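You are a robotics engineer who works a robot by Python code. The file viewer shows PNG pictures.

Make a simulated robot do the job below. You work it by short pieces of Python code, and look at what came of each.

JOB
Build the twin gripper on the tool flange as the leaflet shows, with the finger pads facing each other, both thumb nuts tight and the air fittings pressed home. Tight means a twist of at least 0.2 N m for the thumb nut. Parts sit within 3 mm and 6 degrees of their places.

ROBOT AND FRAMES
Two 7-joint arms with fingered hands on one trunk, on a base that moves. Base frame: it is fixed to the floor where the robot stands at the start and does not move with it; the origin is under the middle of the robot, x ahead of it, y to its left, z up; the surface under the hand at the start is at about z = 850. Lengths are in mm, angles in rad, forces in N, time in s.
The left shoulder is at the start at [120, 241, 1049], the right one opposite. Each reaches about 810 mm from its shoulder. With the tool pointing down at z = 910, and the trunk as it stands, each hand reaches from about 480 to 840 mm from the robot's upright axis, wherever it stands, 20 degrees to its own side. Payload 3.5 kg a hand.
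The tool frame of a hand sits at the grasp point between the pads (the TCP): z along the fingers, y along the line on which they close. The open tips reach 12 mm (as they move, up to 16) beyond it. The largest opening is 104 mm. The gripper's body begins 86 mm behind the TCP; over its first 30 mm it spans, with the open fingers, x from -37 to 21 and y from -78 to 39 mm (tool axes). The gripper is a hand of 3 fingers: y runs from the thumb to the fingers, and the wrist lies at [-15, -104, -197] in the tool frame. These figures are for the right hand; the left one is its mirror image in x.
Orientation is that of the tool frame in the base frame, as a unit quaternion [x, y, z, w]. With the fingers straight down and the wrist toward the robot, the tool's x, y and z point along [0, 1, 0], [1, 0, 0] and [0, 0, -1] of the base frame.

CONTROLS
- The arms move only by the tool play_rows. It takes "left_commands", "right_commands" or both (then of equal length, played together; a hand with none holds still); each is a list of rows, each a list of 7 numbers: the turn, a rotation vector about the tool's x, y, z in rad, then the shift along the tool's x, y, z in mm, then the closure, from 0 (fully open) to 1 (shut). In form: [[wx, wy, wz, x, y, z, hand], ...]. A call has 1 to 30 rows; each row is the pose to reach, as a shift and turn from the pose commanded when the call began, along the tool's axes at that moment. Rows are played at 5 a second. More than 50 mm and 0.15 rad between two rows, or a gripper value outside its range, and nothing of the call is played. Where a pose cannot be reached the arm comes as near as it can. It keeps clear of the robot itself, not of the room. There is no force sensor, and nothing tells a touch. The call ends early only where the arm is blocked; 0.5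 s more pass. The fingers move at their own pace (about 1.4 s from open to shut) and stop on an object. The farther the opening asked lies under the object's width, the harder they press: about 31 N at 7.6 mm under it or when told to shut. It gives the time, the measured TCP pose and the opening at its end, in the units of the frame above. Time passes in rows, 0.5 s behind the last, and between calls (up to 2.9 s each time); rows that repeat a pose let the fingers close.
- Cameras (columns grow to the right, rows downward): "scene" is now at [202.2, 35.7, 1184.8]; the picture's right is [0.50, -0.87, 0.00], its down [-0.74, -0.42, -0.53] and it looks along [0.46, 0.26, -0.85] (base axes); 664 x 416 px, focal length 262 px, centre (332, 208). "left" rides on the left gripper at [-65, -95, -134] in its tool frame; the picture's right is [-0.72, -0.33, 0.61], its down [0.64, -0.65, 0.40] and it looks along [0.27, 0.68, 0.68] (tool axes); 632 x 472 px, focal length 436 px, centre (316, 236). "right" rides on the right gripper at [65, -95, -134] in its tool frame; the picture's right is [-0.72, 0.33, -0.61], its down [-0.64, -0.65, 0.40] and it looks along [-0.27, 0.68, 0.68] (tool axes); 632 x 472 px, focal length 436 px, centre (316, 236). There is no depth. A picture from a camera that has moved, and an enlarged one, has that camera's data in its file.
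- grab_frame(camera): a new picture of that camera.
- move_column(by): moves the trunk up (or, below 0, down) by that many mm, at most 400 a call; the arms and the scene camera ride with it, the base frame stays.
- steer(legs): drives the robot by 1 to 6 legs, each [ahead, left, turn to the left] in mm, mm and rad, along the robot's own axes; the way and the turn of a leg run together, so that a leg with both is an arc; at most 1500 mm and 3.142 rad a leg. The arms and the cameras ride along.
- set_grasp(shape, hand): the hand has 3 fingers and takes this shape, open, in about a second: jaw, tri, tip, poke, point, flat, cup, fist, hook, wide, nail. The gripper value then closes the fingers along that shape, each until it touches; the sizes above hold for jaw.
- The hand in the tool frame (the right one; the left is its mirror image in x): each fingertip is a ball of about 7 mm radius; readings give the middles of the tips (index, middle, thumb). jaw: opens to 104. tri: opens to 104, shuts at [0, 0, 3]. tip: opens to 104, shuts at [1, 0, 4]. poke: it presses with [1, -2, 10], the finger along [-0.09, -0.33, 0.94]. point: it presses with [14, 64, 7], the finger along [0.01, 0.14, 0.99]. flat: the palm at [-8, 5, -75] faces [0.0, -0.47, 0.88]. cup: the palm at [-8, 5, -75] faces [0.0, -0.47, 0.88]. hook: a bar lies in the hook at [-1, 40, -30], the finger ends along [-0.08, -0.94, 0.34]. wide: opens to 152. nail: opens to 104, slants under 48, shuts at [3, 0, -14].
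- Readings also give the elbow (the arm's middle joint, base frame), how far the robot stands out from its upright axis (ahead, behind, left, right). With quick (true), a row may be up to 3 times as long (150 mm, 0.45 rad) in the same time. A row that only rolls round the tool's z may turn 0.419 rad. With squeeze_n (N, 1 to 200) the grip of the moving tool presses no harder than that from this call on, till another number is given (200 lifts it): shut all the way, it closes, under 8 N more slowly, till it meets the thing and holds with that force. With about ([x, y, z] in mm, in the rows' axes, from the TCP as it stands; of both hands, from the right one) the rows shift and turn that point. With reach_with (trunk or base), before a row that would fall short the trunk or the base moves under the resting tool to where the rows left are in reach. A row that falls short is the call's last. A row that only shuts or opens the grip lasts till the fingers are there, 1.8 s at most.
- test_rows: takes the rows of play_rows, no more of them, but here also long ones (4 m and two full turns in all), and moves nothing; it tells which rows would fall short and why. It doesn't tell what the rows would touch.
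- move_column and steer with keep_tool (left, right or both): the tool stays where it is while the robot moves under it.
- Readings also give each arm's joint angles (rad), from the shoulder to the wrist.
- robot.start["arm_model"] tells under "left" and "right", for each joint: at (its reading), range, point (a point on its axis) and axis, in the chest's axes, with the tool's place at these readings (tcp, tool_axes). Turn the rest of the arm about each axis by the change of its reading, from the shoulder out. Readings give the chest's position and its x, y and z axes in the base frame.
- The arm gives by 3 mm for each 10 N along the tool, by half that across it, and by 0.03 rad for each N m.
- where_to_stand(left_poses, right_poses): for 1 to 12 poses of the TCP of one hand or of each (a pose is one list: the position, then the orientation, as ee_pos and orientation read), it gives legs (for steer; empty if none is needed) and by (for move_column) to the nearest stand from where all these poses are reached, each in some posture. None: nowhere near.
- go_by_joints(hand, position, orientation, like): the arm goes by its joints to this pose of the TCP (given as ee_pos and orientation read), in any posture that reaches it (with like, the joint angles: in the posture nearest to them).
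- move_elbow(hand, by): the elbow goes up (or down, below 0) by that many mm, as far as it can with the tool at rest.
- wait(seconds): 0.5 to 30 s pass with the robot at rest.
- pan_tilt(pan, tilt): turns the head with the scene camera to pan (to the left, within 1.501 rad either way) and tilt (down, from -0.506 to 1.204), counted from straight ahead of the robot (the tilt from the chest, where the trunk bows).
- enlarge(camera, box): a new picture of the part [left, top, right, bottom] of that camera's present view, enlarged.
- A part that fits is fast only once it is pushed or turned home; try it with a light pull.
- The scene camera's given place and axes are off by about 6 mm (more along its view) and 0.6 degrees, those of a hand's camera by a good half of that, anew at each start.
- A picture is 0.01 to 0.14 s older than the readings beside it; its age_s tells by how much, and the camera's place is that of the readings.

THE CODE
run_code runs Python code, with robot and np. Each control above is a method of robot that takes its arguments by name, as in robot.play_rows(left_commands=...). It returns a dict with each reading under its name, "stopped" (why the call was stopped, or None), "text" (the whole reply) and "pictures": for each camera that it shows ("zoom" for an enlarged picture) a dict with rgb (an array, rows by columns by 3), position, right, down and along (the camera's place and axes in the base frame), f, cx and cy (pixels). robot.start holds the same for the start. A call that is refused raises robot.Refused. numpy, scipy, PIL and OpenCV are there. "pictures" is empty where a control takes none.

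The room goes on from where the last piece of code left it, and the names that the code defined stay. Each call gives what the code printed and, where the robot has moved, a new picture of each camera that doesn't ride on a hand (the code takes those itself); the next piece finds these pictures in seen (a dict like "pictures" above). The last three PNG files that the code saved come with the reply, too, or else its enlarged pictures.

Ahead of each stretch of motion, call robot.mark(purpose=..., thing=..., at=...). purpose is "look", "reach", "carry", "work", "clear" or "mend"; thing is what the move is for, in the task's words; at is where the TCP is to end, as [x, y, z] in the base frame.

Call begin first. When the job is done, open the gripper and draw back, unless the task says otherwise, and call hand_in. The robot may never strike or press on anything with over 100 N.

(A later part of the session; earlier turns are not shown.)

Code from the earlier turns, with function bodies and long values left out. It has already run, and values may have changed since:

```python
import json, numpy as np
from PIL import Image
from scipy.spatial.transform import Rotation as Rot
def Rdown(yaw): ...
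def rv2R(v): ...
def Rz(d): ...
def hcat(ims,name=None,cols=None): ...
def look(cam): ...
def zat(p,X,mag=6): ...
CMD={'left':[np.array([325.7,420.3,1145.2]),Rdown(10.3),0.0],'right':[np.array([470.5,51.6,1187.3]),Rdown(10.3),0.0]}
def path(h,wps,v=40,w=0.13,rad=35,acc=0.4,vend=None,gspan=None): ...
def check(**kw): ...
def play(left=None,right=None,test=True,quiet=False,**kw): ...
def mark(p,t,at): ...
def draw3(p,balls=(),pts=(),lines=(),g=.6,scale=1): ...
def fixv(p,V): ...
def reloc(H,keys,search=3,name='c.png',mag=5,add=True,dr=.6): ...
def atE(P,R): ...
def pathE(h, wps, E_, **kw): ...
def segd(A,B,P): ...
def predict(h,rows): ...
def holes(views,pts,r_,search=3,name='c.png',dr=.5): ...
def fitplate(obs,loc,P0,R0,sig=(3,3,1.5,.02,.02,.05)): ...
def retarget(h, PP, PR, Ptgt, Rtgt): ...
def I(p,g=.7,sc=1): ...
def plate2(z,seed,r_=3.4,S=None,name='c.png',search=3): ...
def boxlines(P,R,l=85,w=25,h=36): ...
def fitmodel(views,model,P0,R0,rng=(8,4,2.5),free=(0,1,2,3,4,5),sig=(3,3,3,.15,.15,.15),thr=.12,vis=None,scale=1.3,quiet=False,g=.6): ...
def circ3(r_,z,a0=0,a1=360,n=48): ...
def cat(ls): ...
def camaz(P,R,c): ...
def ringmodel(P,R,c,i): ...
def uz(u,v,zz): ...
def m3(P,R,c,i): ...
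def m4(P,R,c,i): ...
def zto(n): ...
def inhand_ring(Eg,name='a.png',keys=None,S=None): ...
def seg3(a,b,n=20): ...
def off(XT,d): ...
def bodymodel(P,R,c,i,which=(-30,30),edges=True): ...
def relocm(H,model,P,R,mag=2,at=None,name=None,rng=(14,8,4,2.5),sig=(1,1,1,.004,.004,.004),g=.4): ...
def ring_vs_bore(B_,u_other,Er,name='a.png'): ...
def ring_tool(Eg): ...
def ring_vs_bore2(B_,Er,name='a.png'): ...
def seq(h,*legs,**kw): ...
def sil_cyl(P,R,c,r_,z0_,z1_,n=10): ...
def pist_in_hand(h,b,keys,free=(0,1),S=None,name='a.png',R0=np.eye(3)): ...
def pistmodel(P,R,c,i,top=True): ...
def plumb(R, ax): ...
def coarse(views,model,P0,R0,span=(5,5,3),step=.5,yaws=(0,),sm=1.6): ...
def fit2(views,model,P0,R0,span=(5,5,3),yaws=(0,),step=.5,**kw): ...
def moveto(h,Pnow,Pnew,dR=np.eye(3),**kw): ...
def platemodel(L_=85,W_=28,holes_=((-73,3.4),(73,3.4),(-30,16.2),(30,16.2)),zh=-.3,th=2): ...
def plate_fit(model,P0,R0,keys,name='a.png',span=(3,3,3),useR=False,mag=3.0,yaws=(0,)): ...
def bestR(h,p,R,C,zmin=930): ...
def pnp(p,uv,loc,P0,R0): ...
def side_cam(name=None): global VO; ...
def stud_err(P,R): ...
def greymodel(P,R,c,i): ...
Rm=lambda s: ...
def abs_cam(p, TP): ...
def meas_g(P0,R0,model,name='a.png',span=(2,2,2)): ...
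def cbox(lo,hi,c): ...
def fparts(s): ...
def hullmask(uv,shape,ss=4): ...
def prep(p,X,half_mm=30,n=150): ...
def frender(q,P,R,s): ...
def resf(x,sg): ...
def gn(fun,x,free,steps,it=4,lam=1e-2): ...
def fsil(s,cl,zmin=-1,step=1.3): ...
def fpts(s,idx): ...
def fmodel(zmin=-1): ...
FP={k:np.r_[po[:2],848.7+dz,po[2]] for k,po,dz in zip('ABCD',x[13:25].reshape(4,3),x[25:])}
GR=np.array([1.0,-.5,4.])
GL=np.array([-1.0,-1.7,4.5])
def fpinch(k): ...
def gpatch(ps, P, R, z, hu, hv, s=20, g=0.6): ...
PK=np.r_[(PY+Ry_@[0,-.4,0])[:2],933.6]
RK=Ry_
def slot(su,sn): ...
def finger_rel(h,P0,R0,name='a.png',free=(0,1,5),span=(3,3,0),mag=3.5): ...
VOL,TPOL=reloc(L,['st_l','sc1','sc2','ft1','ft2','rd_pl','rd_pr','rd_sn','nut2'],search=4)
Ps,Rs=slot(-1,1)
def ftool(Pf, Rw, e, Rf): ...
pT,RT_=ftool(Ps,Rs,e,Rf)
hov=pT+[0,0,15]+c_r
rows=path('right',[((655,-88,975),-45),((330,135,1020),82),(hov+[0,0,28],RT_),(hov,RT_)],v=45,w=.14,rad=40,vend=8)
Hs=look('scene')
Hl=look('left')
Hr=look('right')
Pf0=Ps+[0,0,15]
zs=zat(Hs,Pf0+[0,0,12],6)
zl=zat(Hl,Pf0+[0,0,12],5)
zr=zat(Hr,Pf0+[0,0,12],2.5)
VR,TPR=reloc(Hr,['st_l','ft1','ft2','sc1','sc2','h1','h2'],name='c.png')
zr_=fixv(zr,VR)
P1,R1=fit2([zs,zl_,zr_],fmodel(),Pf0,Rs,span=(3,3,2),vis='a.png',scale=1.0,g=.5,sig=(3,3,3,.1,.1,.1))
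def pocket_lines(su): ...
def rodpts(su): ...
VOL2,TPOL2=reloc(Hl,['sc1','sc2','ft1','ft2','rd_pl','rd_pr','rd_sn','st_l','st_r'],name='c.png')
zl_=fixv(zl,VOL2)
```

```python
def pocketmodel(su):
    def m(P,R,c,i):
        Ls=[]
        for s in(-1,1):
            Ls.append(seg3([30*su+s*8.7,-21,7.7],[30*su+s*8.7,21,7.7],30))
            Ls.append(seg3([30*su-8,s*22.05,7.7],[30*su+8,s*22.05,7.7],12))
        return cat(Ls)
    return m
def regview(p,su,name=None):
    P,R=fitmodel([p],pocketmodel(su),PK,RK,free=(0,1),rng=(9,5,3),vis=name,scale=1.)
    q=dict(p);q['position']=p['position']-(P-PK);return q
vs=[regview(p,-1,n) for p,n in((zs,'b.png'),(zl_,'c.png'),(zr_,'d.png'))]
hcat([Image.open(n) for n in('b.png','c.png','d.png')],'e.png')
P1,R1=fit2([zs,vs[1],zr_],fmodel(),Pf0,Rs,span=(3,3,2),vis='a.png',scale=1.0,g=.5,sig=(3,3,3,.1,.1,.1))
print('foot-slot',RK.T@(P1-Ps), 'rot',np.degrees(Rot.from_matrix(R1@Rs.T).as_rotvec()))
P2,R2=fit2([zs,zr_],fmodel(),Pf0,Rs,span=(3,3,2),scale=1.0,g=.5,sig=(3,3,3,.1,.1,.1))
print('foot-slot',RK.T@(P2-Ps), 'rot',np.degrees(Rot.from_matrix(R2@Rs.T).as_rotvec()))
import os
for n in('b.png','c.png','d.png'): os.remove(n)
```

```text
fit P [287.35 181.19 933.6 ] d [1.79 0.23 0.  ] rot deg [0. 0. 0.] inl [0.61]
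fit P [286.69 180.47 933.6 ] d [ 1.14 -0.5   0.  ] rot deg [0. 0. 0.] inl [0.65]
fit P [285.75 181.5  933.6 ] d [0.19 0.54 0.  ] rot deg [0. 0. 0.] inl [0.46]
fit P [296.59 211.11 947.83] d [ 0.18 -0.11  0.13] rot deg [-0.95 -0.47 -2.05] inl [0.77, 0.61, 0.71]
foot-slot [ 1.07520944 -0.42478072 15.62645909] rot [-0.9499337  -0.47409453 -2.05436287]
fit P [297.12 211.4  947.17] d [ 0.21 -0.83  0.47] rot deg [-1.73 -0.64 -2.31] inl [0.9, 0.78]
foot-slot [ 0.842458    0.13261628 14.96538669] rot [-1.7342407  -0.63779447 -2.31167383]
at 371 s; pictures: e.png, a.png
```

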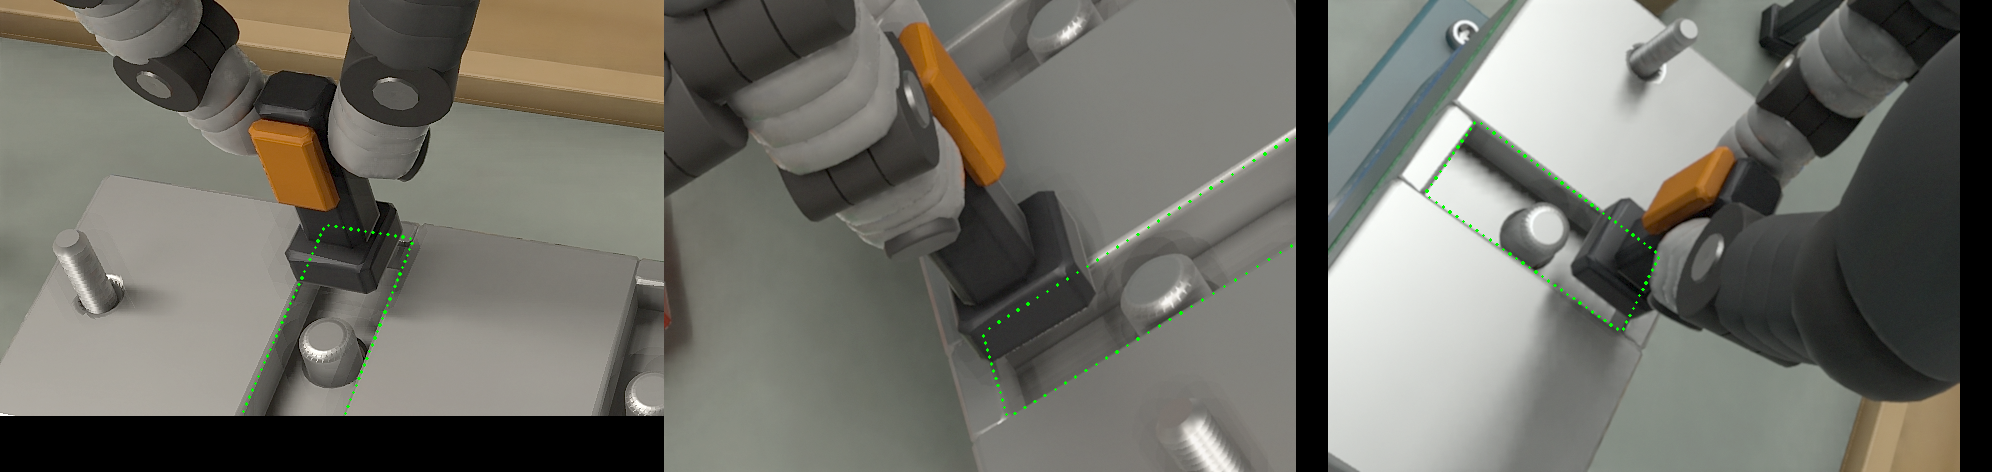

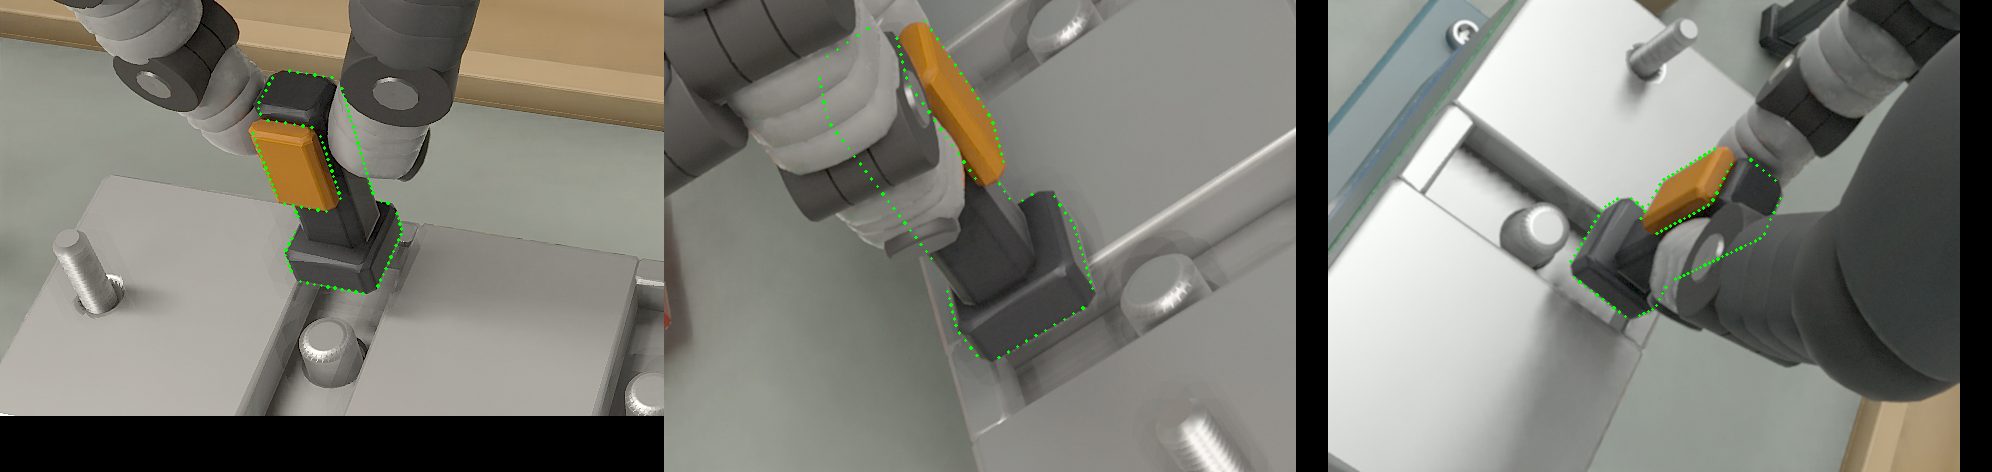

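```python
Pn=Ps+RK@[1.0,0,15.2];dR=rv2R(np.radians([1.4,.55,2.1]))
r=play(right=moveto('right',Pn,Ps+[0,0,9.6],dR,v=4,w=.02))
def fmeas(h,Pf0,Rs,su,other=None,VR=None,keys=('st_l','ft1','ft2','h1','h2','sc2'),name='a.png'):
    Hs=look('scene');Hh=look(h);zs=zat(Hs,Pf0+[0,0,14],6);zh=zat(Hh,Pf0+[0,0,10],2.5)
    if VR is None: VR,_=reloc(Hh,list(keys),name=None)
    V=[zs,fixv(zh,VR)]
    if other is not None:
        o,Vo,dp=other;z=fixv(zat(look(o),Pf0+[0,0,12],5),Vo);z['position']=z['position']+dp;V.append(z)
    P,R=fit2(V,fmodel(),Pf0,Rs,span=(2,2,2),sig=(3,3,3,.1,.1,.1))
    print('foot-slot',(RK.T@(P-Ps)).round(2),'rot',np.degrees(Rot.from_matrix(R@Rs.T).as_rotvec()).round(2))
    hcat([draw3(p,pts=list(P+fmodel()(P,R,p['position'],0)[0]@R.T)[::2],lines=pocket_lines(su)[4:],g=.5) for p in V],name)
    return P,R,V
dpl=vs[1]['position']-zl_['position']
P1,R1,V1=fmeas('right',Ps+[0,0,9.6],Rs,-1,other=('left',VOL2,dpl))
```

```text
t=374.7 n=5 right cmd [299.6 211.3 981.5] err [-0.3 -0.6 -0.2] rot [-1. -5. -1.] gap 3.5 tips [[0.3, 11.8, 5.7], [-8.1, -3.6, -55.7], [0.7, -10.3, 5.2]] elbow [398.7, -139.9, 1064.2] q [1.929, 0.208, -1.14, 1.908, 1.641, -1.311, 0.248]
{"right joints allow a turn about the tool's z of": [2.793, -2.094]}
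reloc n 6 V [-1.13 -2.33 -0.04  0.38 -0.77  0.03] res [0.08 0.01 0.04 0.06 0.04 0.06] TCP-cmd [-1.59  0.45  0.22] rot [-2.4 -1.7 -3. ]
fit P [296.43 211.58 941.92] d [0.02 0.36 0.12] rot deg [ 0.34 -0.27  1.42] inl [0.89, 0.76, 0.6]
foot-slot [ 0.59 -0.54  9.72] rot [ 0.34 -0.27  1.42]
at 377 s; pictures: scene, a.png
```

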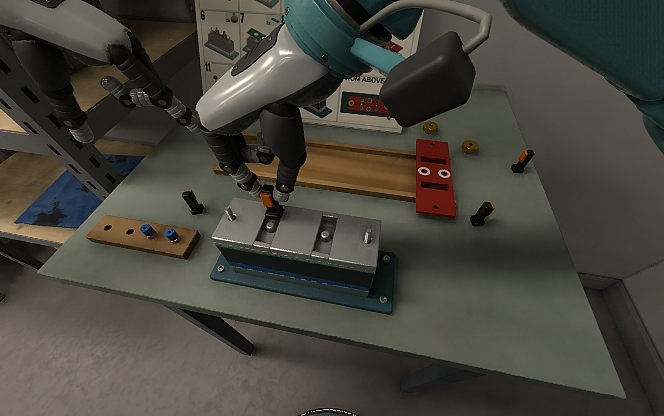

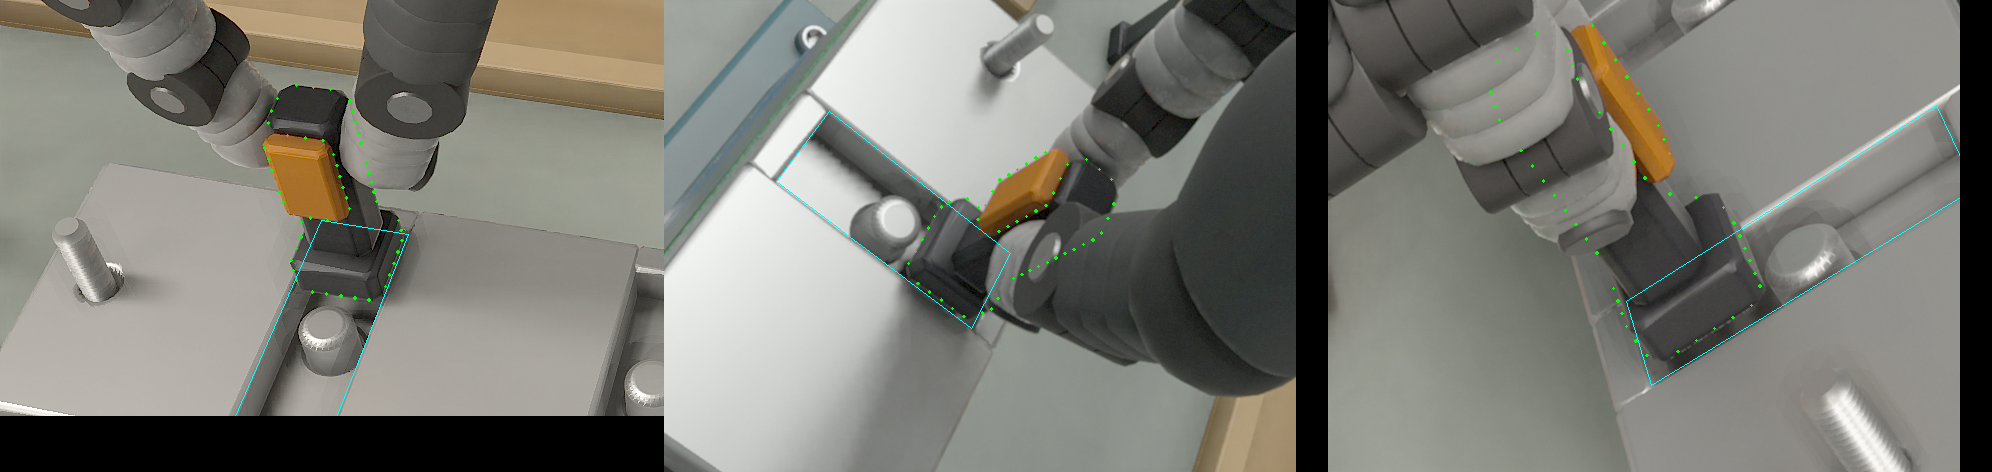

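```python
dR=rv2R(np.radians([-.3,.2,-1.2]))
c=CMD['right'];E_=c[1].T@(P1-c[0])
rows=pathE('right',[(Ps+RK@[-.2,-.1,8.2],dR@c[1]),(Ps+RK@[-.2,-.1,.2],None)],E_,v=2.5,w=.02,rad=1)
r=play(right=rows)
P1,R1,V1=fmeas('right',Ps+[0,0,.5],Rs,-1,other=('left',VOL2,dpl))
```

```text
t=380.4 n=7 right cmd [300.1 212.3 972. ] err [0.1 0.7 1.5] rot [1. 2. 0.] gap 3.5 tips [[0.3, 11.8, 5.7], [-8.1, -3.6, -55.7], [0.7, -10.3, 5.2]] elbow [396.1, -140.0, 1061.1] q [1.913, 0.208, -1.155, 1.918, 1.618, -1.302, 0.271]
{"right joints allow a turn about the tool's z of": [2.793, -2.269]}
reloc n 6 V [-0.53 -1.52  0.1   0.05 -0.52  0.02] res [0.07 0.03 0.03 0.09 0.03 0.04] TCP-cmd [-1.66  1.04  0.55] rot [0.1 3.6 0.9]
fit P [296.46 212.6  933.09] d [ 0.05 -0.12 -0.11] rot deg [-0.11  0.09 -0.57] inl [0.68, 0.66, 0.54]
foot-slot [-0.42 -0.41  0.89] rot [-0.11  0.09 -0.57]
at 383 s; pictures: scene, a.png
```

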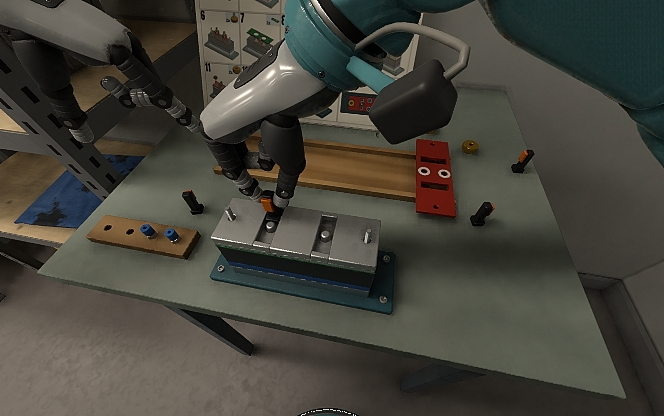

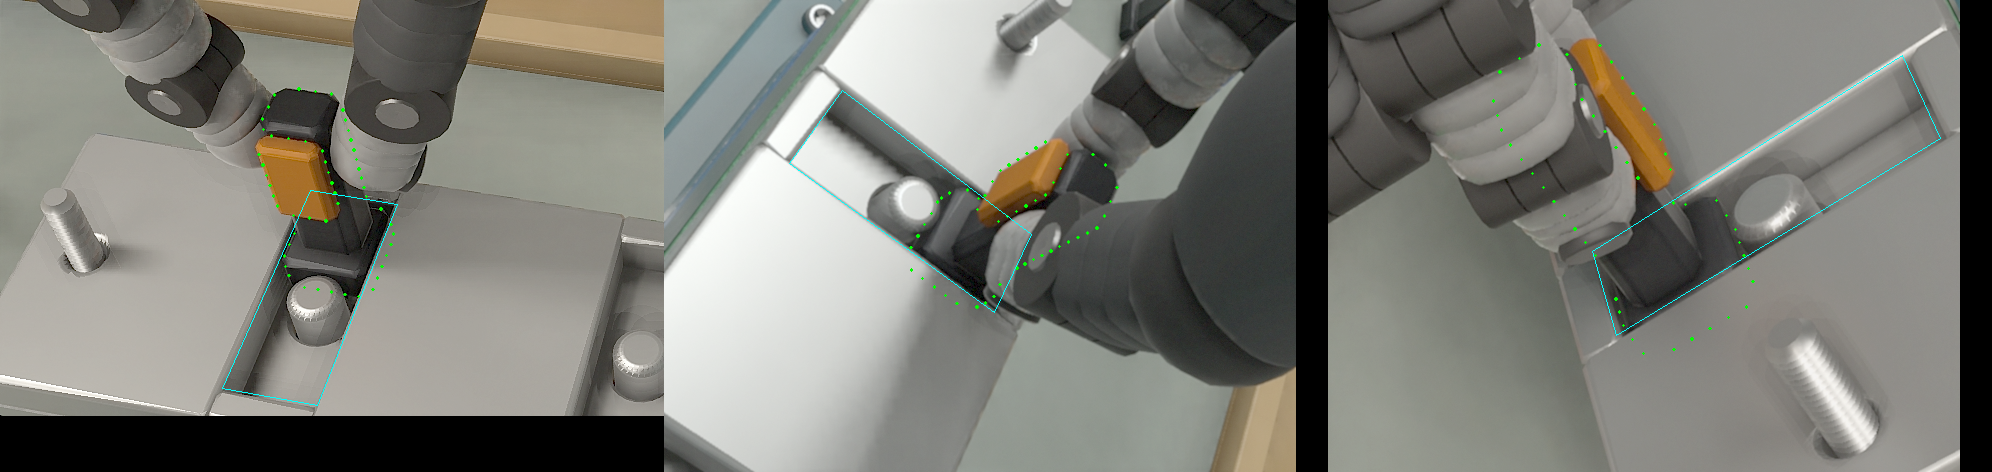

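```python
print(FP,GR,GL)
Rc=Rdown(FP['C'][3]-90);pC=fpinch('C')-Rc@GR
c=CMD['right']
mark('clear','finger',c[0]+[0,0,45])
r=play(right=[(c[0]+[0,0,-.6],c[1],1.),(c[0]+[0,0,-.6],c[1],.88),(c[0]+[0,0,-.6],c[1],.78),(c[0]+[0,0,-.6],c[1],.74),(c[0]+[0,0,-.6],c[1],.74)],squeeze_n=200)
z=zat(look('scene'),Ps+[0,0,20],6);z2=zat(look('right'),Ps+[0,0,20],2.5);hcat([I(z,.6),I(z2,.6)],'a.png')
c=CMD['right']
rows=path('right',[(c[0]+[0,0,48],None),((400,60,1010),65),(pC+[0,0,60],Rc,.68),(pC+[0,0,22],Rc)],v=45,w=.14,rad=35,vend=8,acc=.3)
print(len(rows),check(right=rows));predict('right',rows)
for r_ in rows: print(r_[0].round(0),np.degrees(np.arctan2(r_[1][1,1],r_[1][0,1])).round(0))
```

```text
{'A': array([326.28692235, 374.10882749, 847.07326848,  24.39867592]), 'B': array([427.04045678, -35.39893442, 846.9707242 , -72.12846996]), 'C': array([ 562.54105675, -107.00978139,  847.20090245,  100.25326594]), 'D': array([698.16103064, -97.5687224 , 846.84975632,  29.02201527])} [ 1.  -0.5  4. ] [-1.  -1.7  4.5]
t=384.9 n=5 right cmd [300.1 212.3 971.4] err [-0.5  1.7  1.2] rot [1. 2. 0.] gap 28.7 tips [[0.0, 21.0, 4.2], [-9.1, -3.9, -47.9], [0.7, -20.4, 3.6]] elbow [396.8, -142.3, 1057.2] q [1.911, 0.209, -1.157, 1.92, 1.616, -1.3, 0.271]
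{"right joints allow a turn about the tool's z of": [2.793, -2.269]}
17 ['every row is in reach']
min clear post/leaflet/stud, elbow z [ 342.  201.  107. 1030.] end q [ 1.8   1.02 -1.23  1.94  1.13 -1.44  0.89] elbow [ 317. -367. 1030.]
[300. 212. 984.] 95.0
[ 301.  211. 1006.] 95.0
[ 316.  189. 1018.] 91.0
[ 339.  152. 1016.] 84.0
[ 363.  117. 1013.] 76.0
[ 386.   82. 1011.] 69.0
[ 408.   53. 1006.] 62.0
[432.  27. 998.] 54.0
[455.   4. 989.] 47.0
[477. -19. 980.] 39.0
[500. -43. 972.] 31.0
[523. -66. 963.] 24.0
[544. -88. 955.] 17.0
[ 559. -103.  943.] 12.0
[ 563. -107.  931.] 10.0
[ 563. -107.  917.] 10.0
[ 563. -107.  910.] 10.0
at 386 s; pictures: scene, a.png
```

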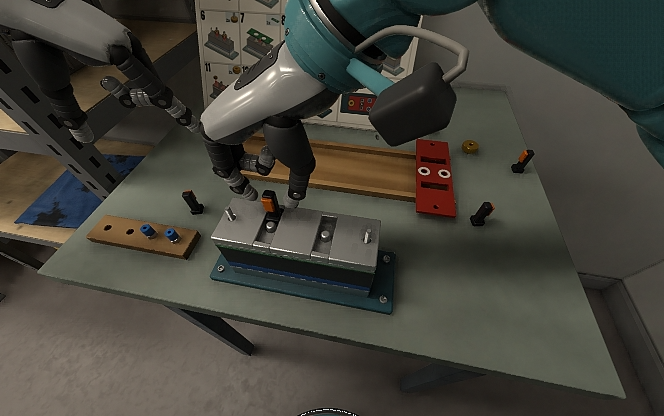

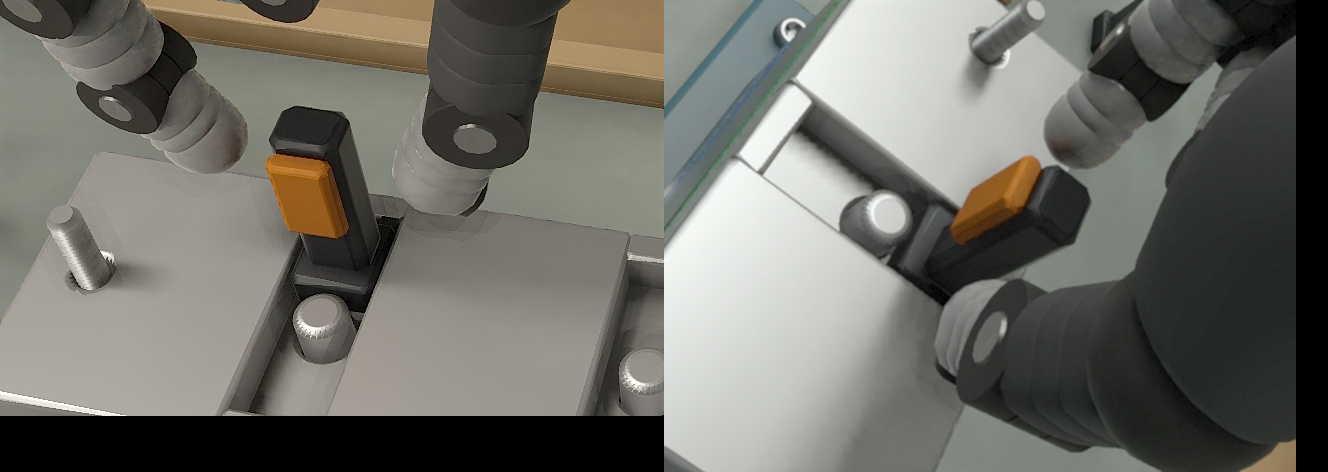

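```python
mark('reach','finger',pC)
r=play(right=rows)
eC,RfC,Pc_,Rc_=finger_rel('right',FP['C'][:3],Rz(FP['C'][3]))
```

```text
t=389.5 n=17 right cmd [ 563.1 -107.4  909.5] err [-0.2  1.6  1.6] rot [1. 2. 1.] gap 34.0 tips [[0.2, 23.3, 4.0], [-8.4, -3.5, -46.9], [-0.2, -24.1, 2.9]] elbow [317.0, -366.6, 1033.9] q [1.812, 1.018, -1.246, 1.939, 1.134, -1.431, 0.894]
{"right joints allow a turn about the tool's z of": [2.618, -2.269]}
fit P [ 562.11 -107.12  847.2 ] d [ 0.07 -0.11  0.  ] rot deg [0.   0.   0.19] inl [0.92]
pinch point in tool [-0.98 -0.07 26.92] pad dir [ 1.    -0.003  0.002] up [ 0.002 -0.002 -1.   ]
at 390 s; pictures: scene, a.png
```

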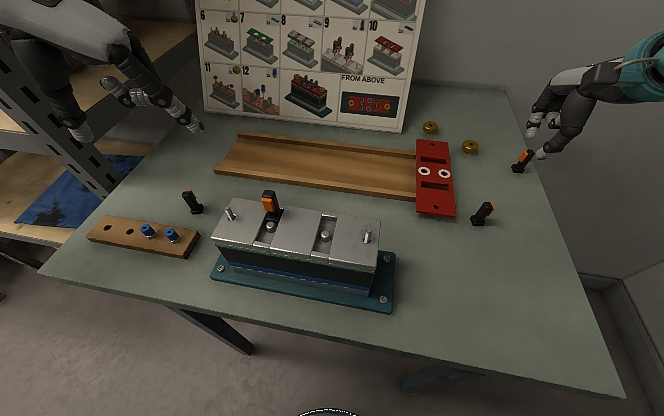

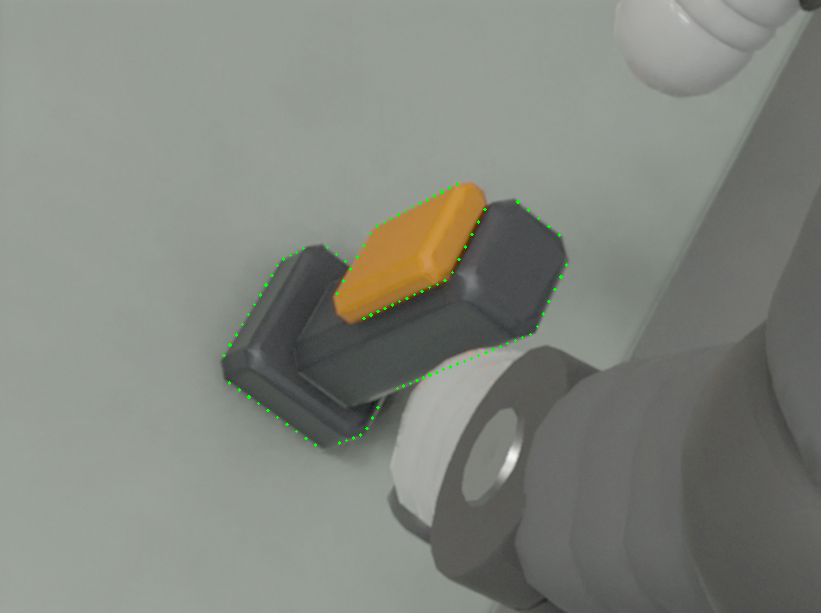

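```python
def fpick(h,e_,G,gpre=.78):
    c=CMD[h];d=c[1]@(e_-G);p=c[0]+d
    rows=path(h,[(p+[0,0,9],None),(p,None,gpre)],v=9,rad=4,vend=3)
    play(**{h:rows},quiet=True)
    return play(**{h:[(p,c[1],1.)]*4},test=False,squeeze_n=4)
r=fpick('right',eC,GR)
eC,RfC,Pc_,Rc_=finger_rel('right',FP['C'][:3],Rz(FP['C'][3]))
```

```text
{"right joints allow a turn about the tool's z of": [2.793, -2.269]}
t=394.6 n=4 right cmd [ 563.9 -109.3  886.6] err [0.9 0.6 0.8] rot [3. 3. 1.] gap 7.0 tips [[0.6, 10.4, 3.8], [-8.2, -3.0, -53.0], [0.6, -11.6, 2.9]] elbow [314.7, -369.2, 1021.5] q [1.759, 1.033, -1.26, 1.953, 1.093, -1.386, 0.906]
{"right joints allow a turn about the tool's z of": [2.793, -2.269]}
fit P [ 563.76 -106.89  847.2 ] d [-0.28  0.12  0.  ] rot deg [0.   0.   2.72] inl [0.71]
pinch point in tool [ 1.26 -0.7   3.27] pad dir [ 0.999 -0.047  0.002] up [ 0.002 -0.001 -1.   ]
at 395 s; pictures: scene, a.png
```

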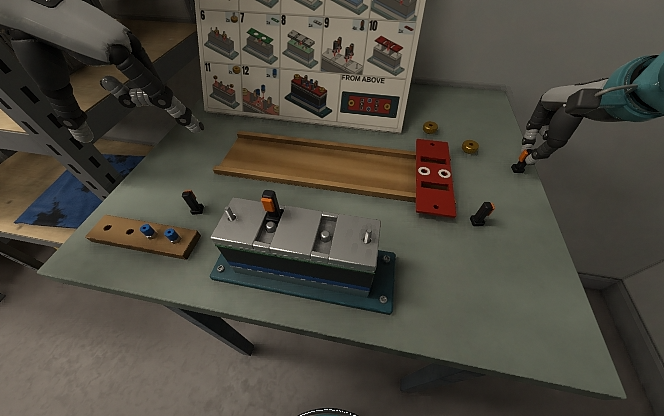

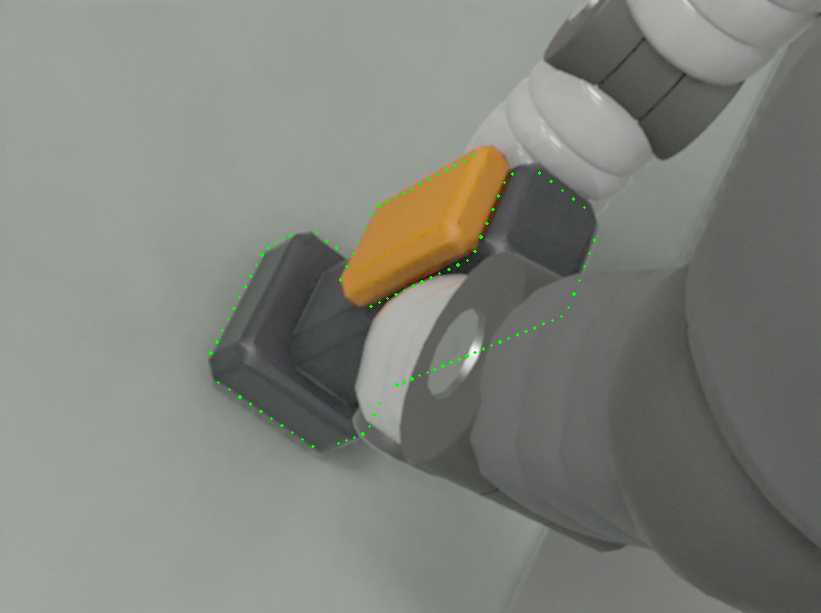

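```python
Ps,Rs=slot(1,1)
pT,RT_=ftool(Ps,Rs,eC,RfC)
c_r=np.array([2.3,-.2,0]);hov=pT+[0,0,12]+c_r;c=CMD['right']
rows=path('right',[(c[0]+[-4,3,55],None),((345,110,1018),82),(hov+[0,0,28],RT_),(hov,RT_)],v=45,w=.14,rad=40,vend=8,acc=.3)
print(len(rows),check(right=rows));predict('right',rows)
mark('carry','finger',pT)
r=play(right=rows)
P1,R1,V1=fmeas('right',Ps+[0,0,12],Rs,1,other=('left',VOL2,dpl),keys=('st_l','st_r','ft1','ft2','h1','h2','sc2','sc3'))
```

```text
16 ['every row is in reach']
min clear post/leaflet/stud, elbow z [ 400.  202.   90. 1027.] end q [ 1.94  0.39 -1.11  2.07  1.69 -1.34  0.31] elbow [ 394. -197. 1067.]
t=400.4 n=16 right cmd [305.8 153.  983.8] err [-0.3  0.7  1.2] rot [ 3. -2.  5.] gap 7.0 tips [[0.6, 10.4, 3.8], [-7.7, -2.7, -54.7], [0.6, -11.6, 2.9]] elbow [395.4, -195.5, 1067.0] q [1.93, 0.377, -1.093, 2.072, 1.677, -1.358, 0.305]
{"right joints allow a turn about the tool's z of": [3.316, -2.967]}
reloc n 5 V [-0.59 -2.22 -0.6   0.85 -0.53 -0.22] res [0.01 0.03 0.05 0.06 0.01] TCP-cmd [-1.53  1.28  0.55] rot [ 2.7 -0.8  3.9]
fit P [304.02 153.45 944.74] d [ 0.26 -0.06  0.04] rot deg [-1.03 -0.98  0.54] inl [0.75, 0.77, 0.37]
foot-slot [-0.81  1.34 12.54] rot [-1.03 -0.98  0.54]
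at 403 s; pictures: scene, a.png
```

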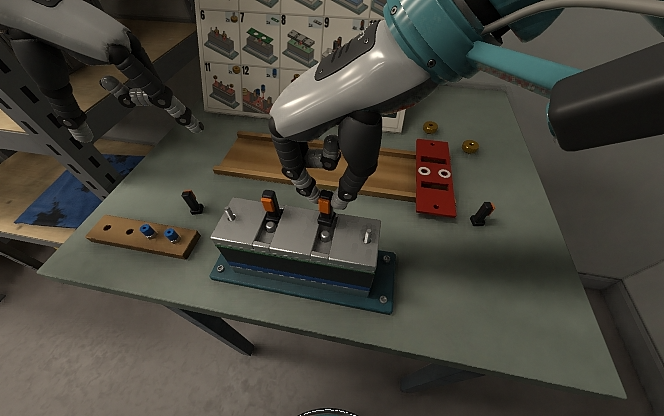

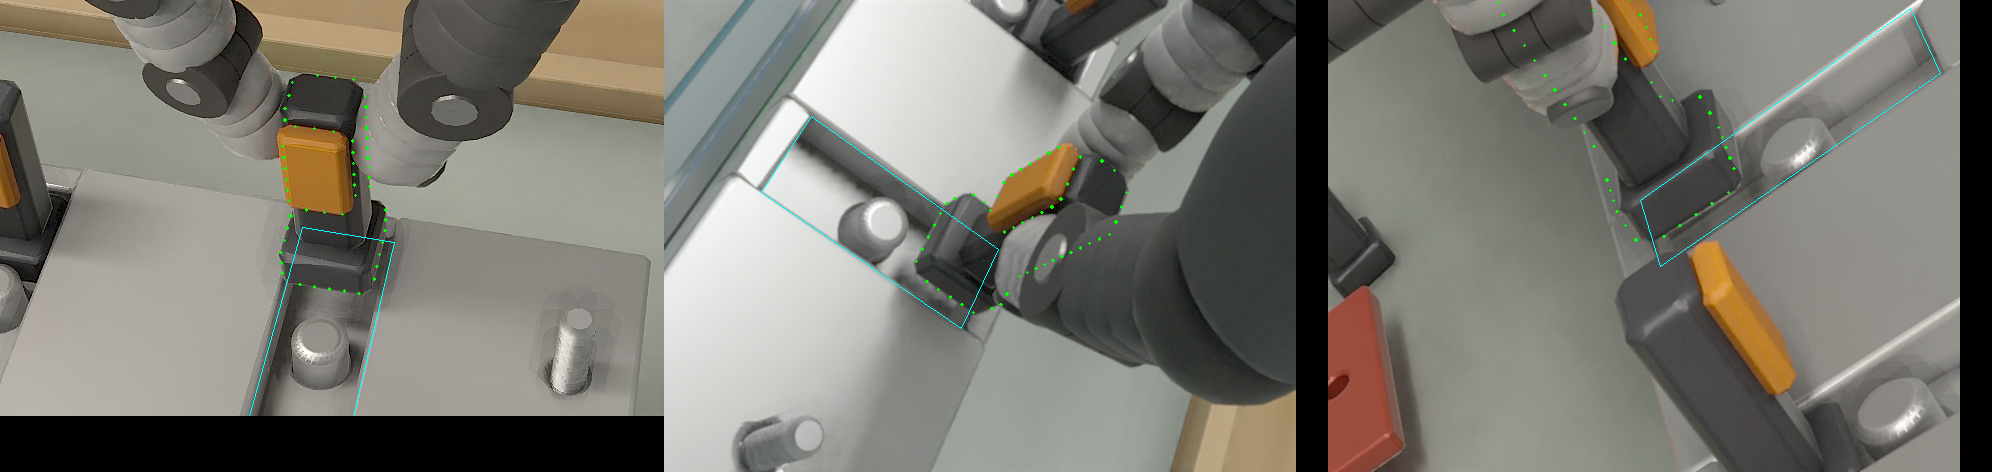

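```python
dR=rv2R(np.radians([.7,.7,-.4]))
r=play(right=moveto('right',P1,Ps+RK@[0,0,9.3],dR,v=2.5,w=.02))
P1,R1,V1=fmeas('right',Ps+[0,0,9.6],Rs,1,keys=('st_l','st_r','ft1','ft2','h1','h2','sc2','sc3'))
```

```text
t=405.9 n=4 right cmd [305.  151.6 980.5] err [1.2 0.5 1.1] rot [-3. -4.  0.] gap 6.0 tips [[0.6, 10.4, 3.8], [-7.7, -2.7, -54.7], [0.6, -11.6, 2.9]] elbow [397.5, -195.0, 1061.3] q [1.918, 0.387, -1.093, 2.086, 1.672, -1.349, 0.318]
{"right joints allow a turn about the tool's z of": [3.316, -2.967]}
reloc n 6 V [-0.38 -1.72  0.12  0.37 -0.68 -0.33] res [0.03 0.06 0.03 0.04 0.06 0.08] TCP-cmd [-1.47  1.56  0.48] rot [-3.6 -1.2  1.8]
fit P [303.17 153.27 940.9 ] d [ 0.41  0.26 -0.4 ] rot deg [-0.02 -0.29 -0.25] inl [0.89, 0.75]
foot-slot [-0.72  0.48  8.7 ] rot [-0.02 -0.29 -0.25]
at 406 s; pictures: scene, a.png
```

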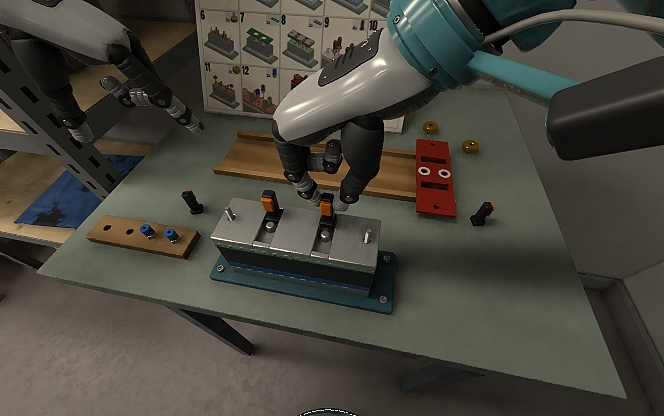

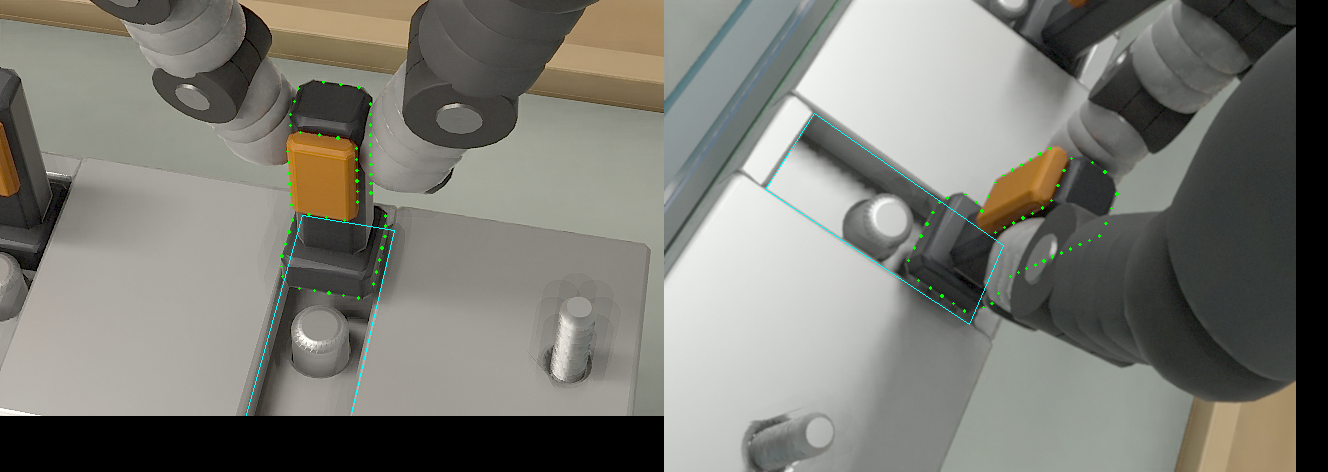

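```python
c=CMD['right'];E_=c[1].T@(P1-c[0])
rows=pathE('right',[(Ps+RK@[.1,-.1,8.2],c[1]),(Ps+RK@[.1,-.1,0],None)],E_,v=2.5,w=.02,rad=1)
r=play(right=rows)
P1,R1,V1=fmeas('right',Ps+[0,0,.5],Rs,1,keys=('st_l','st_r','ft1','ft2','h1','h2','sc2','sc3'))
```

```text
t=409.7 n=6 right cmd [304.5 150.7 971.8] err [0.2 1.7 1. ] rot [-5. -4.  0.] gap 6.6 tips [[0.6, 10.4, 3.8], [-7.7, -2.7, -54.7], [1.1, -12.3, 3.0]] elbow [393.7, -202.5, 1056.5] q [1.897, 0.4, -1.117, 2.105, 1.651, -1.326, 0.316]
{"right joints allow a turn about the tool's z of": [3.316, -2.967]}
reloc n 6 V [-0.25 -1.37  0.7  -0.49 -0.72 -0.33] res [0.11 0.04 0.06 0.1  0.08 0.43] TCP-cmd [-1.5   1.68  0.39] rot [-3.5 -0.6  1.9]
fit P [302.8  153.44 932.14] d [0.03 0.43 0.44] rot deg [ 1.63 -0.91 -0.59] inl [0.8, 0.64]
foot-slot [-0.93  0.12 -0.06] rot [ 1.63 -0.91 -0.59]
at 410 s; pictures: scene, a.png
```

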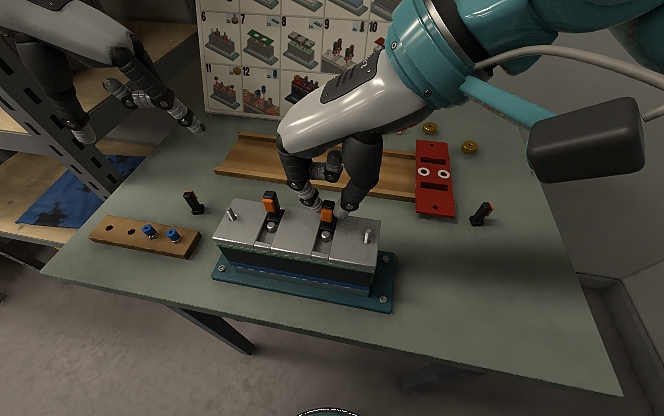

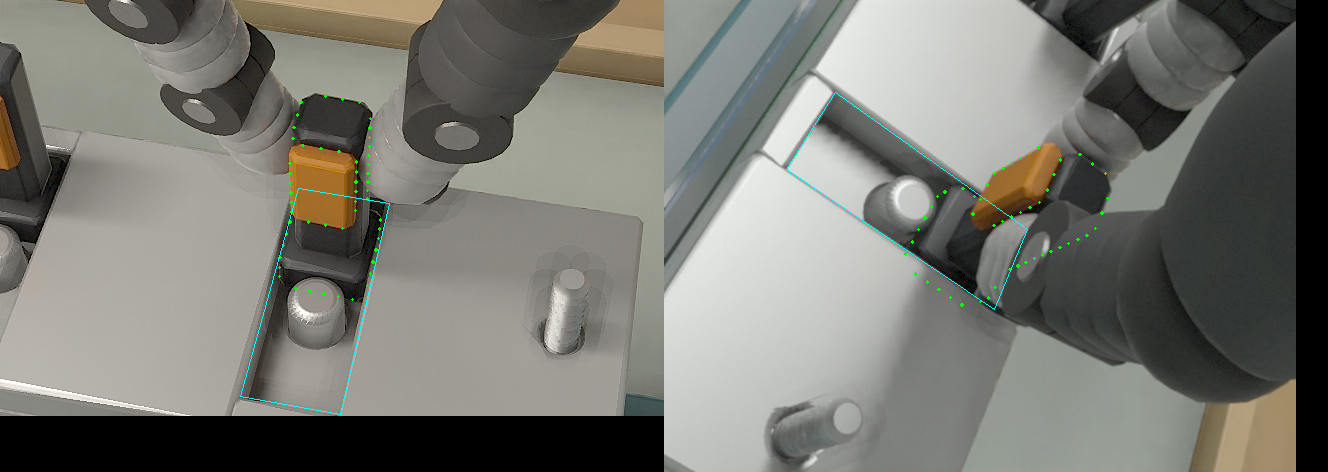

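```python
def frelease(h):
    c=CMD[h];mark('clear','finger',c[0]+[0,0,45])
    return play(**{h:[(c[0],c[1],g) for g in(.88,.78,.74,.74)]},squeeze_n=200,quiet=True)
frelease('right')
Rb=Rdown(FP['B'][3]+90);pB=fpinch('B')-Rb@GR;c=CMD['right']
rows=path('right',[(c[0]+[0,0,46],None),((365,70,1005),62),(pB+[0,0,62],Rb,.68),(pB+[0,0,22]+[1,-1.3,0],Rb)],v=40,w=.14,rad=30,vend=8,acc=.3)
print(len(rows),check(right=rows));predict('right',rows)
mark('reach','finger',pB)
r=play(right=rows)
eB,RfB,Pb_,Rb_=finger_rel('right',FP['B'][:3],Rz(FP['B'][3]))
```

```text
{"right joints allow a turn about the tool's z of": [3.316, -2.967]}
15 ['every row is in reach']
min clear post/leaflet/stud, elbow z [ 403.  239.   89. 1046.] end q [ 1.88  0.98 -1.28  2.41  1.17 -1.58  1.26] elbow [ 323. -358. 1046.]
t=416.0 n=15 right cmd [429.  -38.  909.3] err [-0.4  0.5  0.8] rot [ 2. -4.  6.] gap 32.2 tips [[0.1, 22.4, 3.2], [-8.3, -4.2, -46.9], [-0.1, -23.5, 3.4]] elbow [326.8, -357.8, 1042.4] q [1.861, 0.976, -1.253, 2.414, 1.175, -1.59, 1.251]
{"right joints allow a turn about the tool's z of": [2.269, -4.014]}
fit P [427.13 -34.83 846.97] d [0.09 0.07 0.  ] rot deg [ 0.    0.   -0.75] inl [0.9]
pinch point in tool [ 1.92 -2.27 24.52] pad dir [-1.    -0.017 -0.002] up [ 0.002  0.004 -1.   ]
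at 416 s; pictures: scene, a.png
```

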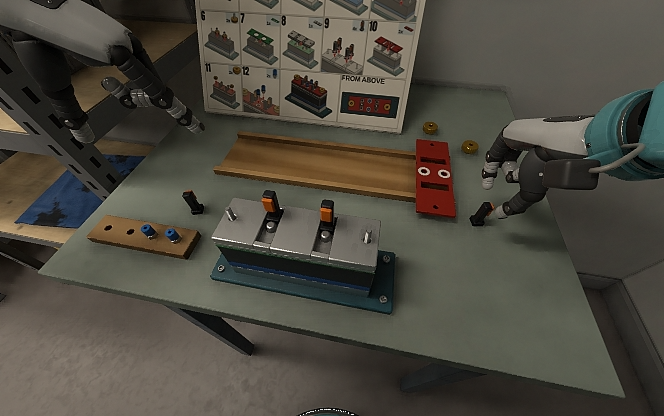

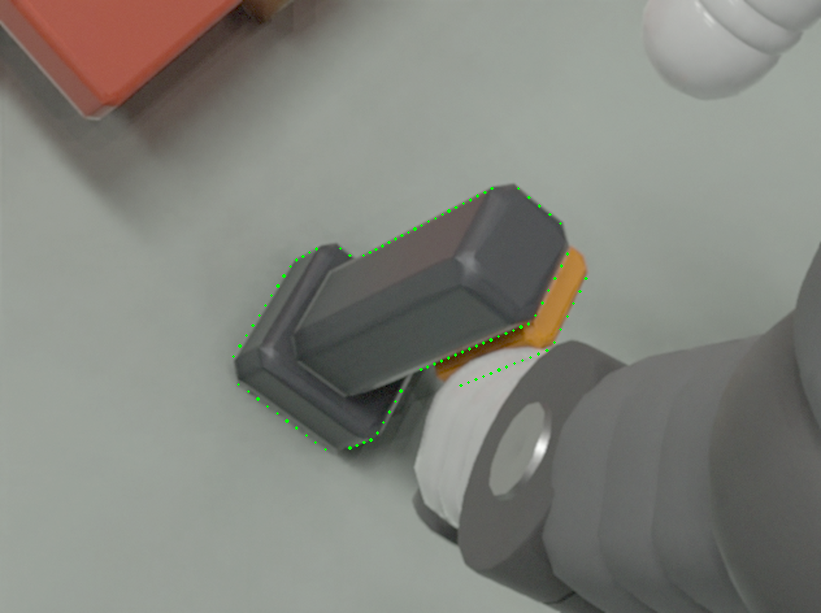

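```python
H=look('right');V_,TP_=reloc(H,['rd_pl','rd_pr','rd_sn','rd_sf','nut1','nut2'],name='c.png')
print('pinch in tool',(TP_[1].T@(fpinch('B')-TP_[0])).round(2))
eB2,RfB2,Pb2,Rb2=finger_rel('right',Pb_,Rb_,free=(0,1,2,5),span=(1,1,1))
```

```text
reloc n 5 V [ 0.24  0.23 -1.94  0.7   0.17 -0.32] res [0.02 0.02 0.12 0.01 0.16] TCP-cmd [-0.14  1.27  0.13] rot [ 3.4 -3.1  4.6]
pinch in tool [ 1.23 -1.41 26.13]
fit P [427.23 -34.88 846.72] d [ 0.11 -0.05 -0.25] rot deg [0.   0.   0.18] inl [0.9]
pinch point in tool [ 2.   -2.32 24.96] pad dir [-1.    -0.014 -0.002] up [ 0.002  0.003 -1.   ]
at 420 s; pictures: c.png, a.png
```

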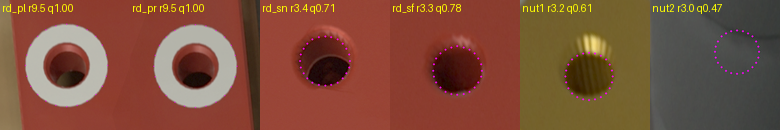

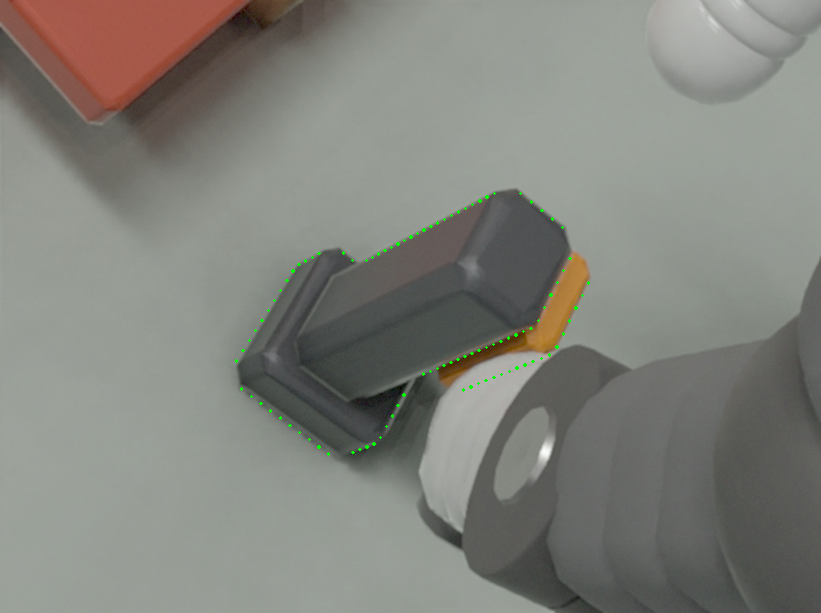

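```python
r=fpick('right',np.array([1.3,-1.5,26.1]),GR)
eB,RfB,Pb_,Rb_=finger_rel('right',FP['B'][:3],Rz(FP['B'][3]))
```

```text
{"right joints allow a turn about the tool's z of": [1.745, -4.014]}
t=425.6 n=4 right cmd [427.9 -38.  887.2] err [ 0.2  0.5 -0.1] rot [ 2. -4.  6.] gap 7.0 tips [[0.9, 11.1, 4.2], [-9.4, -2.8, -54.2], [-0.2, -12.3, 3.1]] elbow [323.2, -357.1, 1033.9] q [1.841, 0.991, -1.309, 2.438, 1.114, -1.553, 1.274]
{"right joints allow a turn about the tool's z of": [1.745, -4.014]}
fit P [426.92 -35.11 846.97] d [-0.12 -0.21  0.  ] rot deg [0.   0.   3.21] inl [0.68]
pinch point in tool [ 1.36 -0.63  3.73] pad dir [-0.999  0.053 -0.002] up [ 0.002  0.003 -1.   ]
at 426 s; pictures: scene, a.png
```

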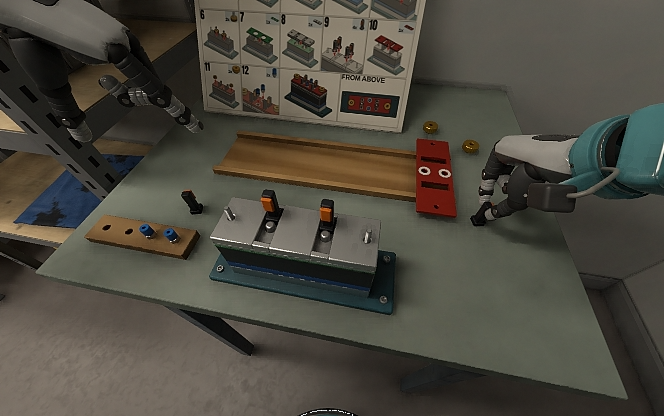

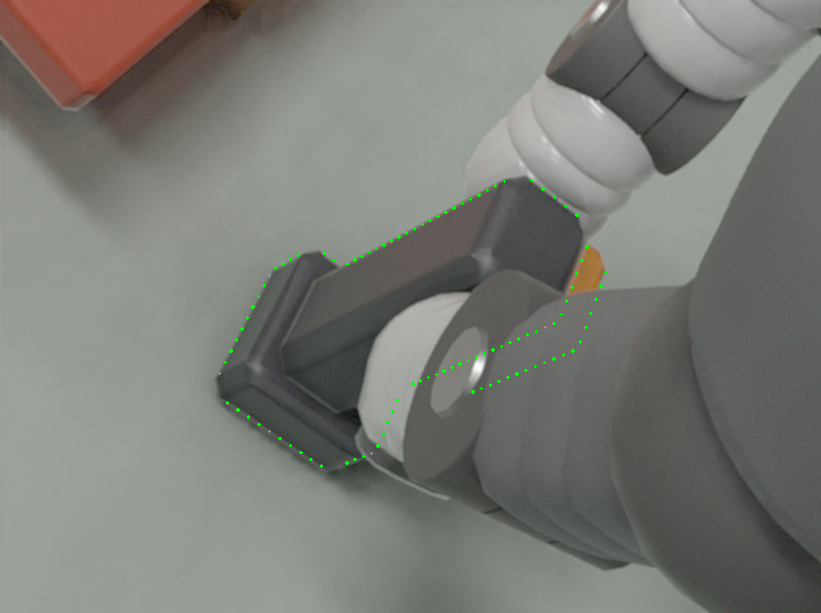

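```python
Ps,Rs=slot(1,-1)
pT,RT_=ftool(Ps,rv2R(np.radians([.5,.6,0]))@Rs,eB,RfB)
c_r=np.array([1.5,-1.,0]);hov=pT+[0,0,11]+c_r;c=CMD['right']
rows=path('right',[(c[0]+[-3,2,60],None),((300,80,1022),78),(hov+[0,0,30],RT_),(hov,RT_)],v=42,w=.14,rad=35,vend=8,acc=.3)
print(len(rows),check(right=rows));predict('right',rows)
for r_ in rows: print(r_[0].round(0),np.degrees(np.arctan2(r_[1][1,1],r_[1][0,1])).round(0))
```

```text
15 ['every row is in reach']
min clear post/leaflet/stud, elbow z [ 406.  238.   87. 1040.] end q [ 1.97  0.39 -1.1   2.17  1.69 -1.32  0.42] elbow [ 394. -198. 1072.]
[427. -38. 900.] 18.0
[426. -37. 922.] 18.0
[420. -31. 943.] 21.0
[403. -16. 960.] 28.0
[386.  -0. 970.] 36.0
[370.  15. 980.] 44.0
[354.  30. 990.] 52.0
[ 337.   45. 1000.] 60.0
[ 320.   61. 1010.] 68.0
[ 303.   83. 1017.] 76.0
[ 291.  107. 1018.] 83.0
[ 282.  136. 1013.] 89.0
[ 278.  148. 1003.] 93.0
[278. 149. 991.] 93.0
[278. 149. 983.] 93.0
at 428 s; pictures: scene
```

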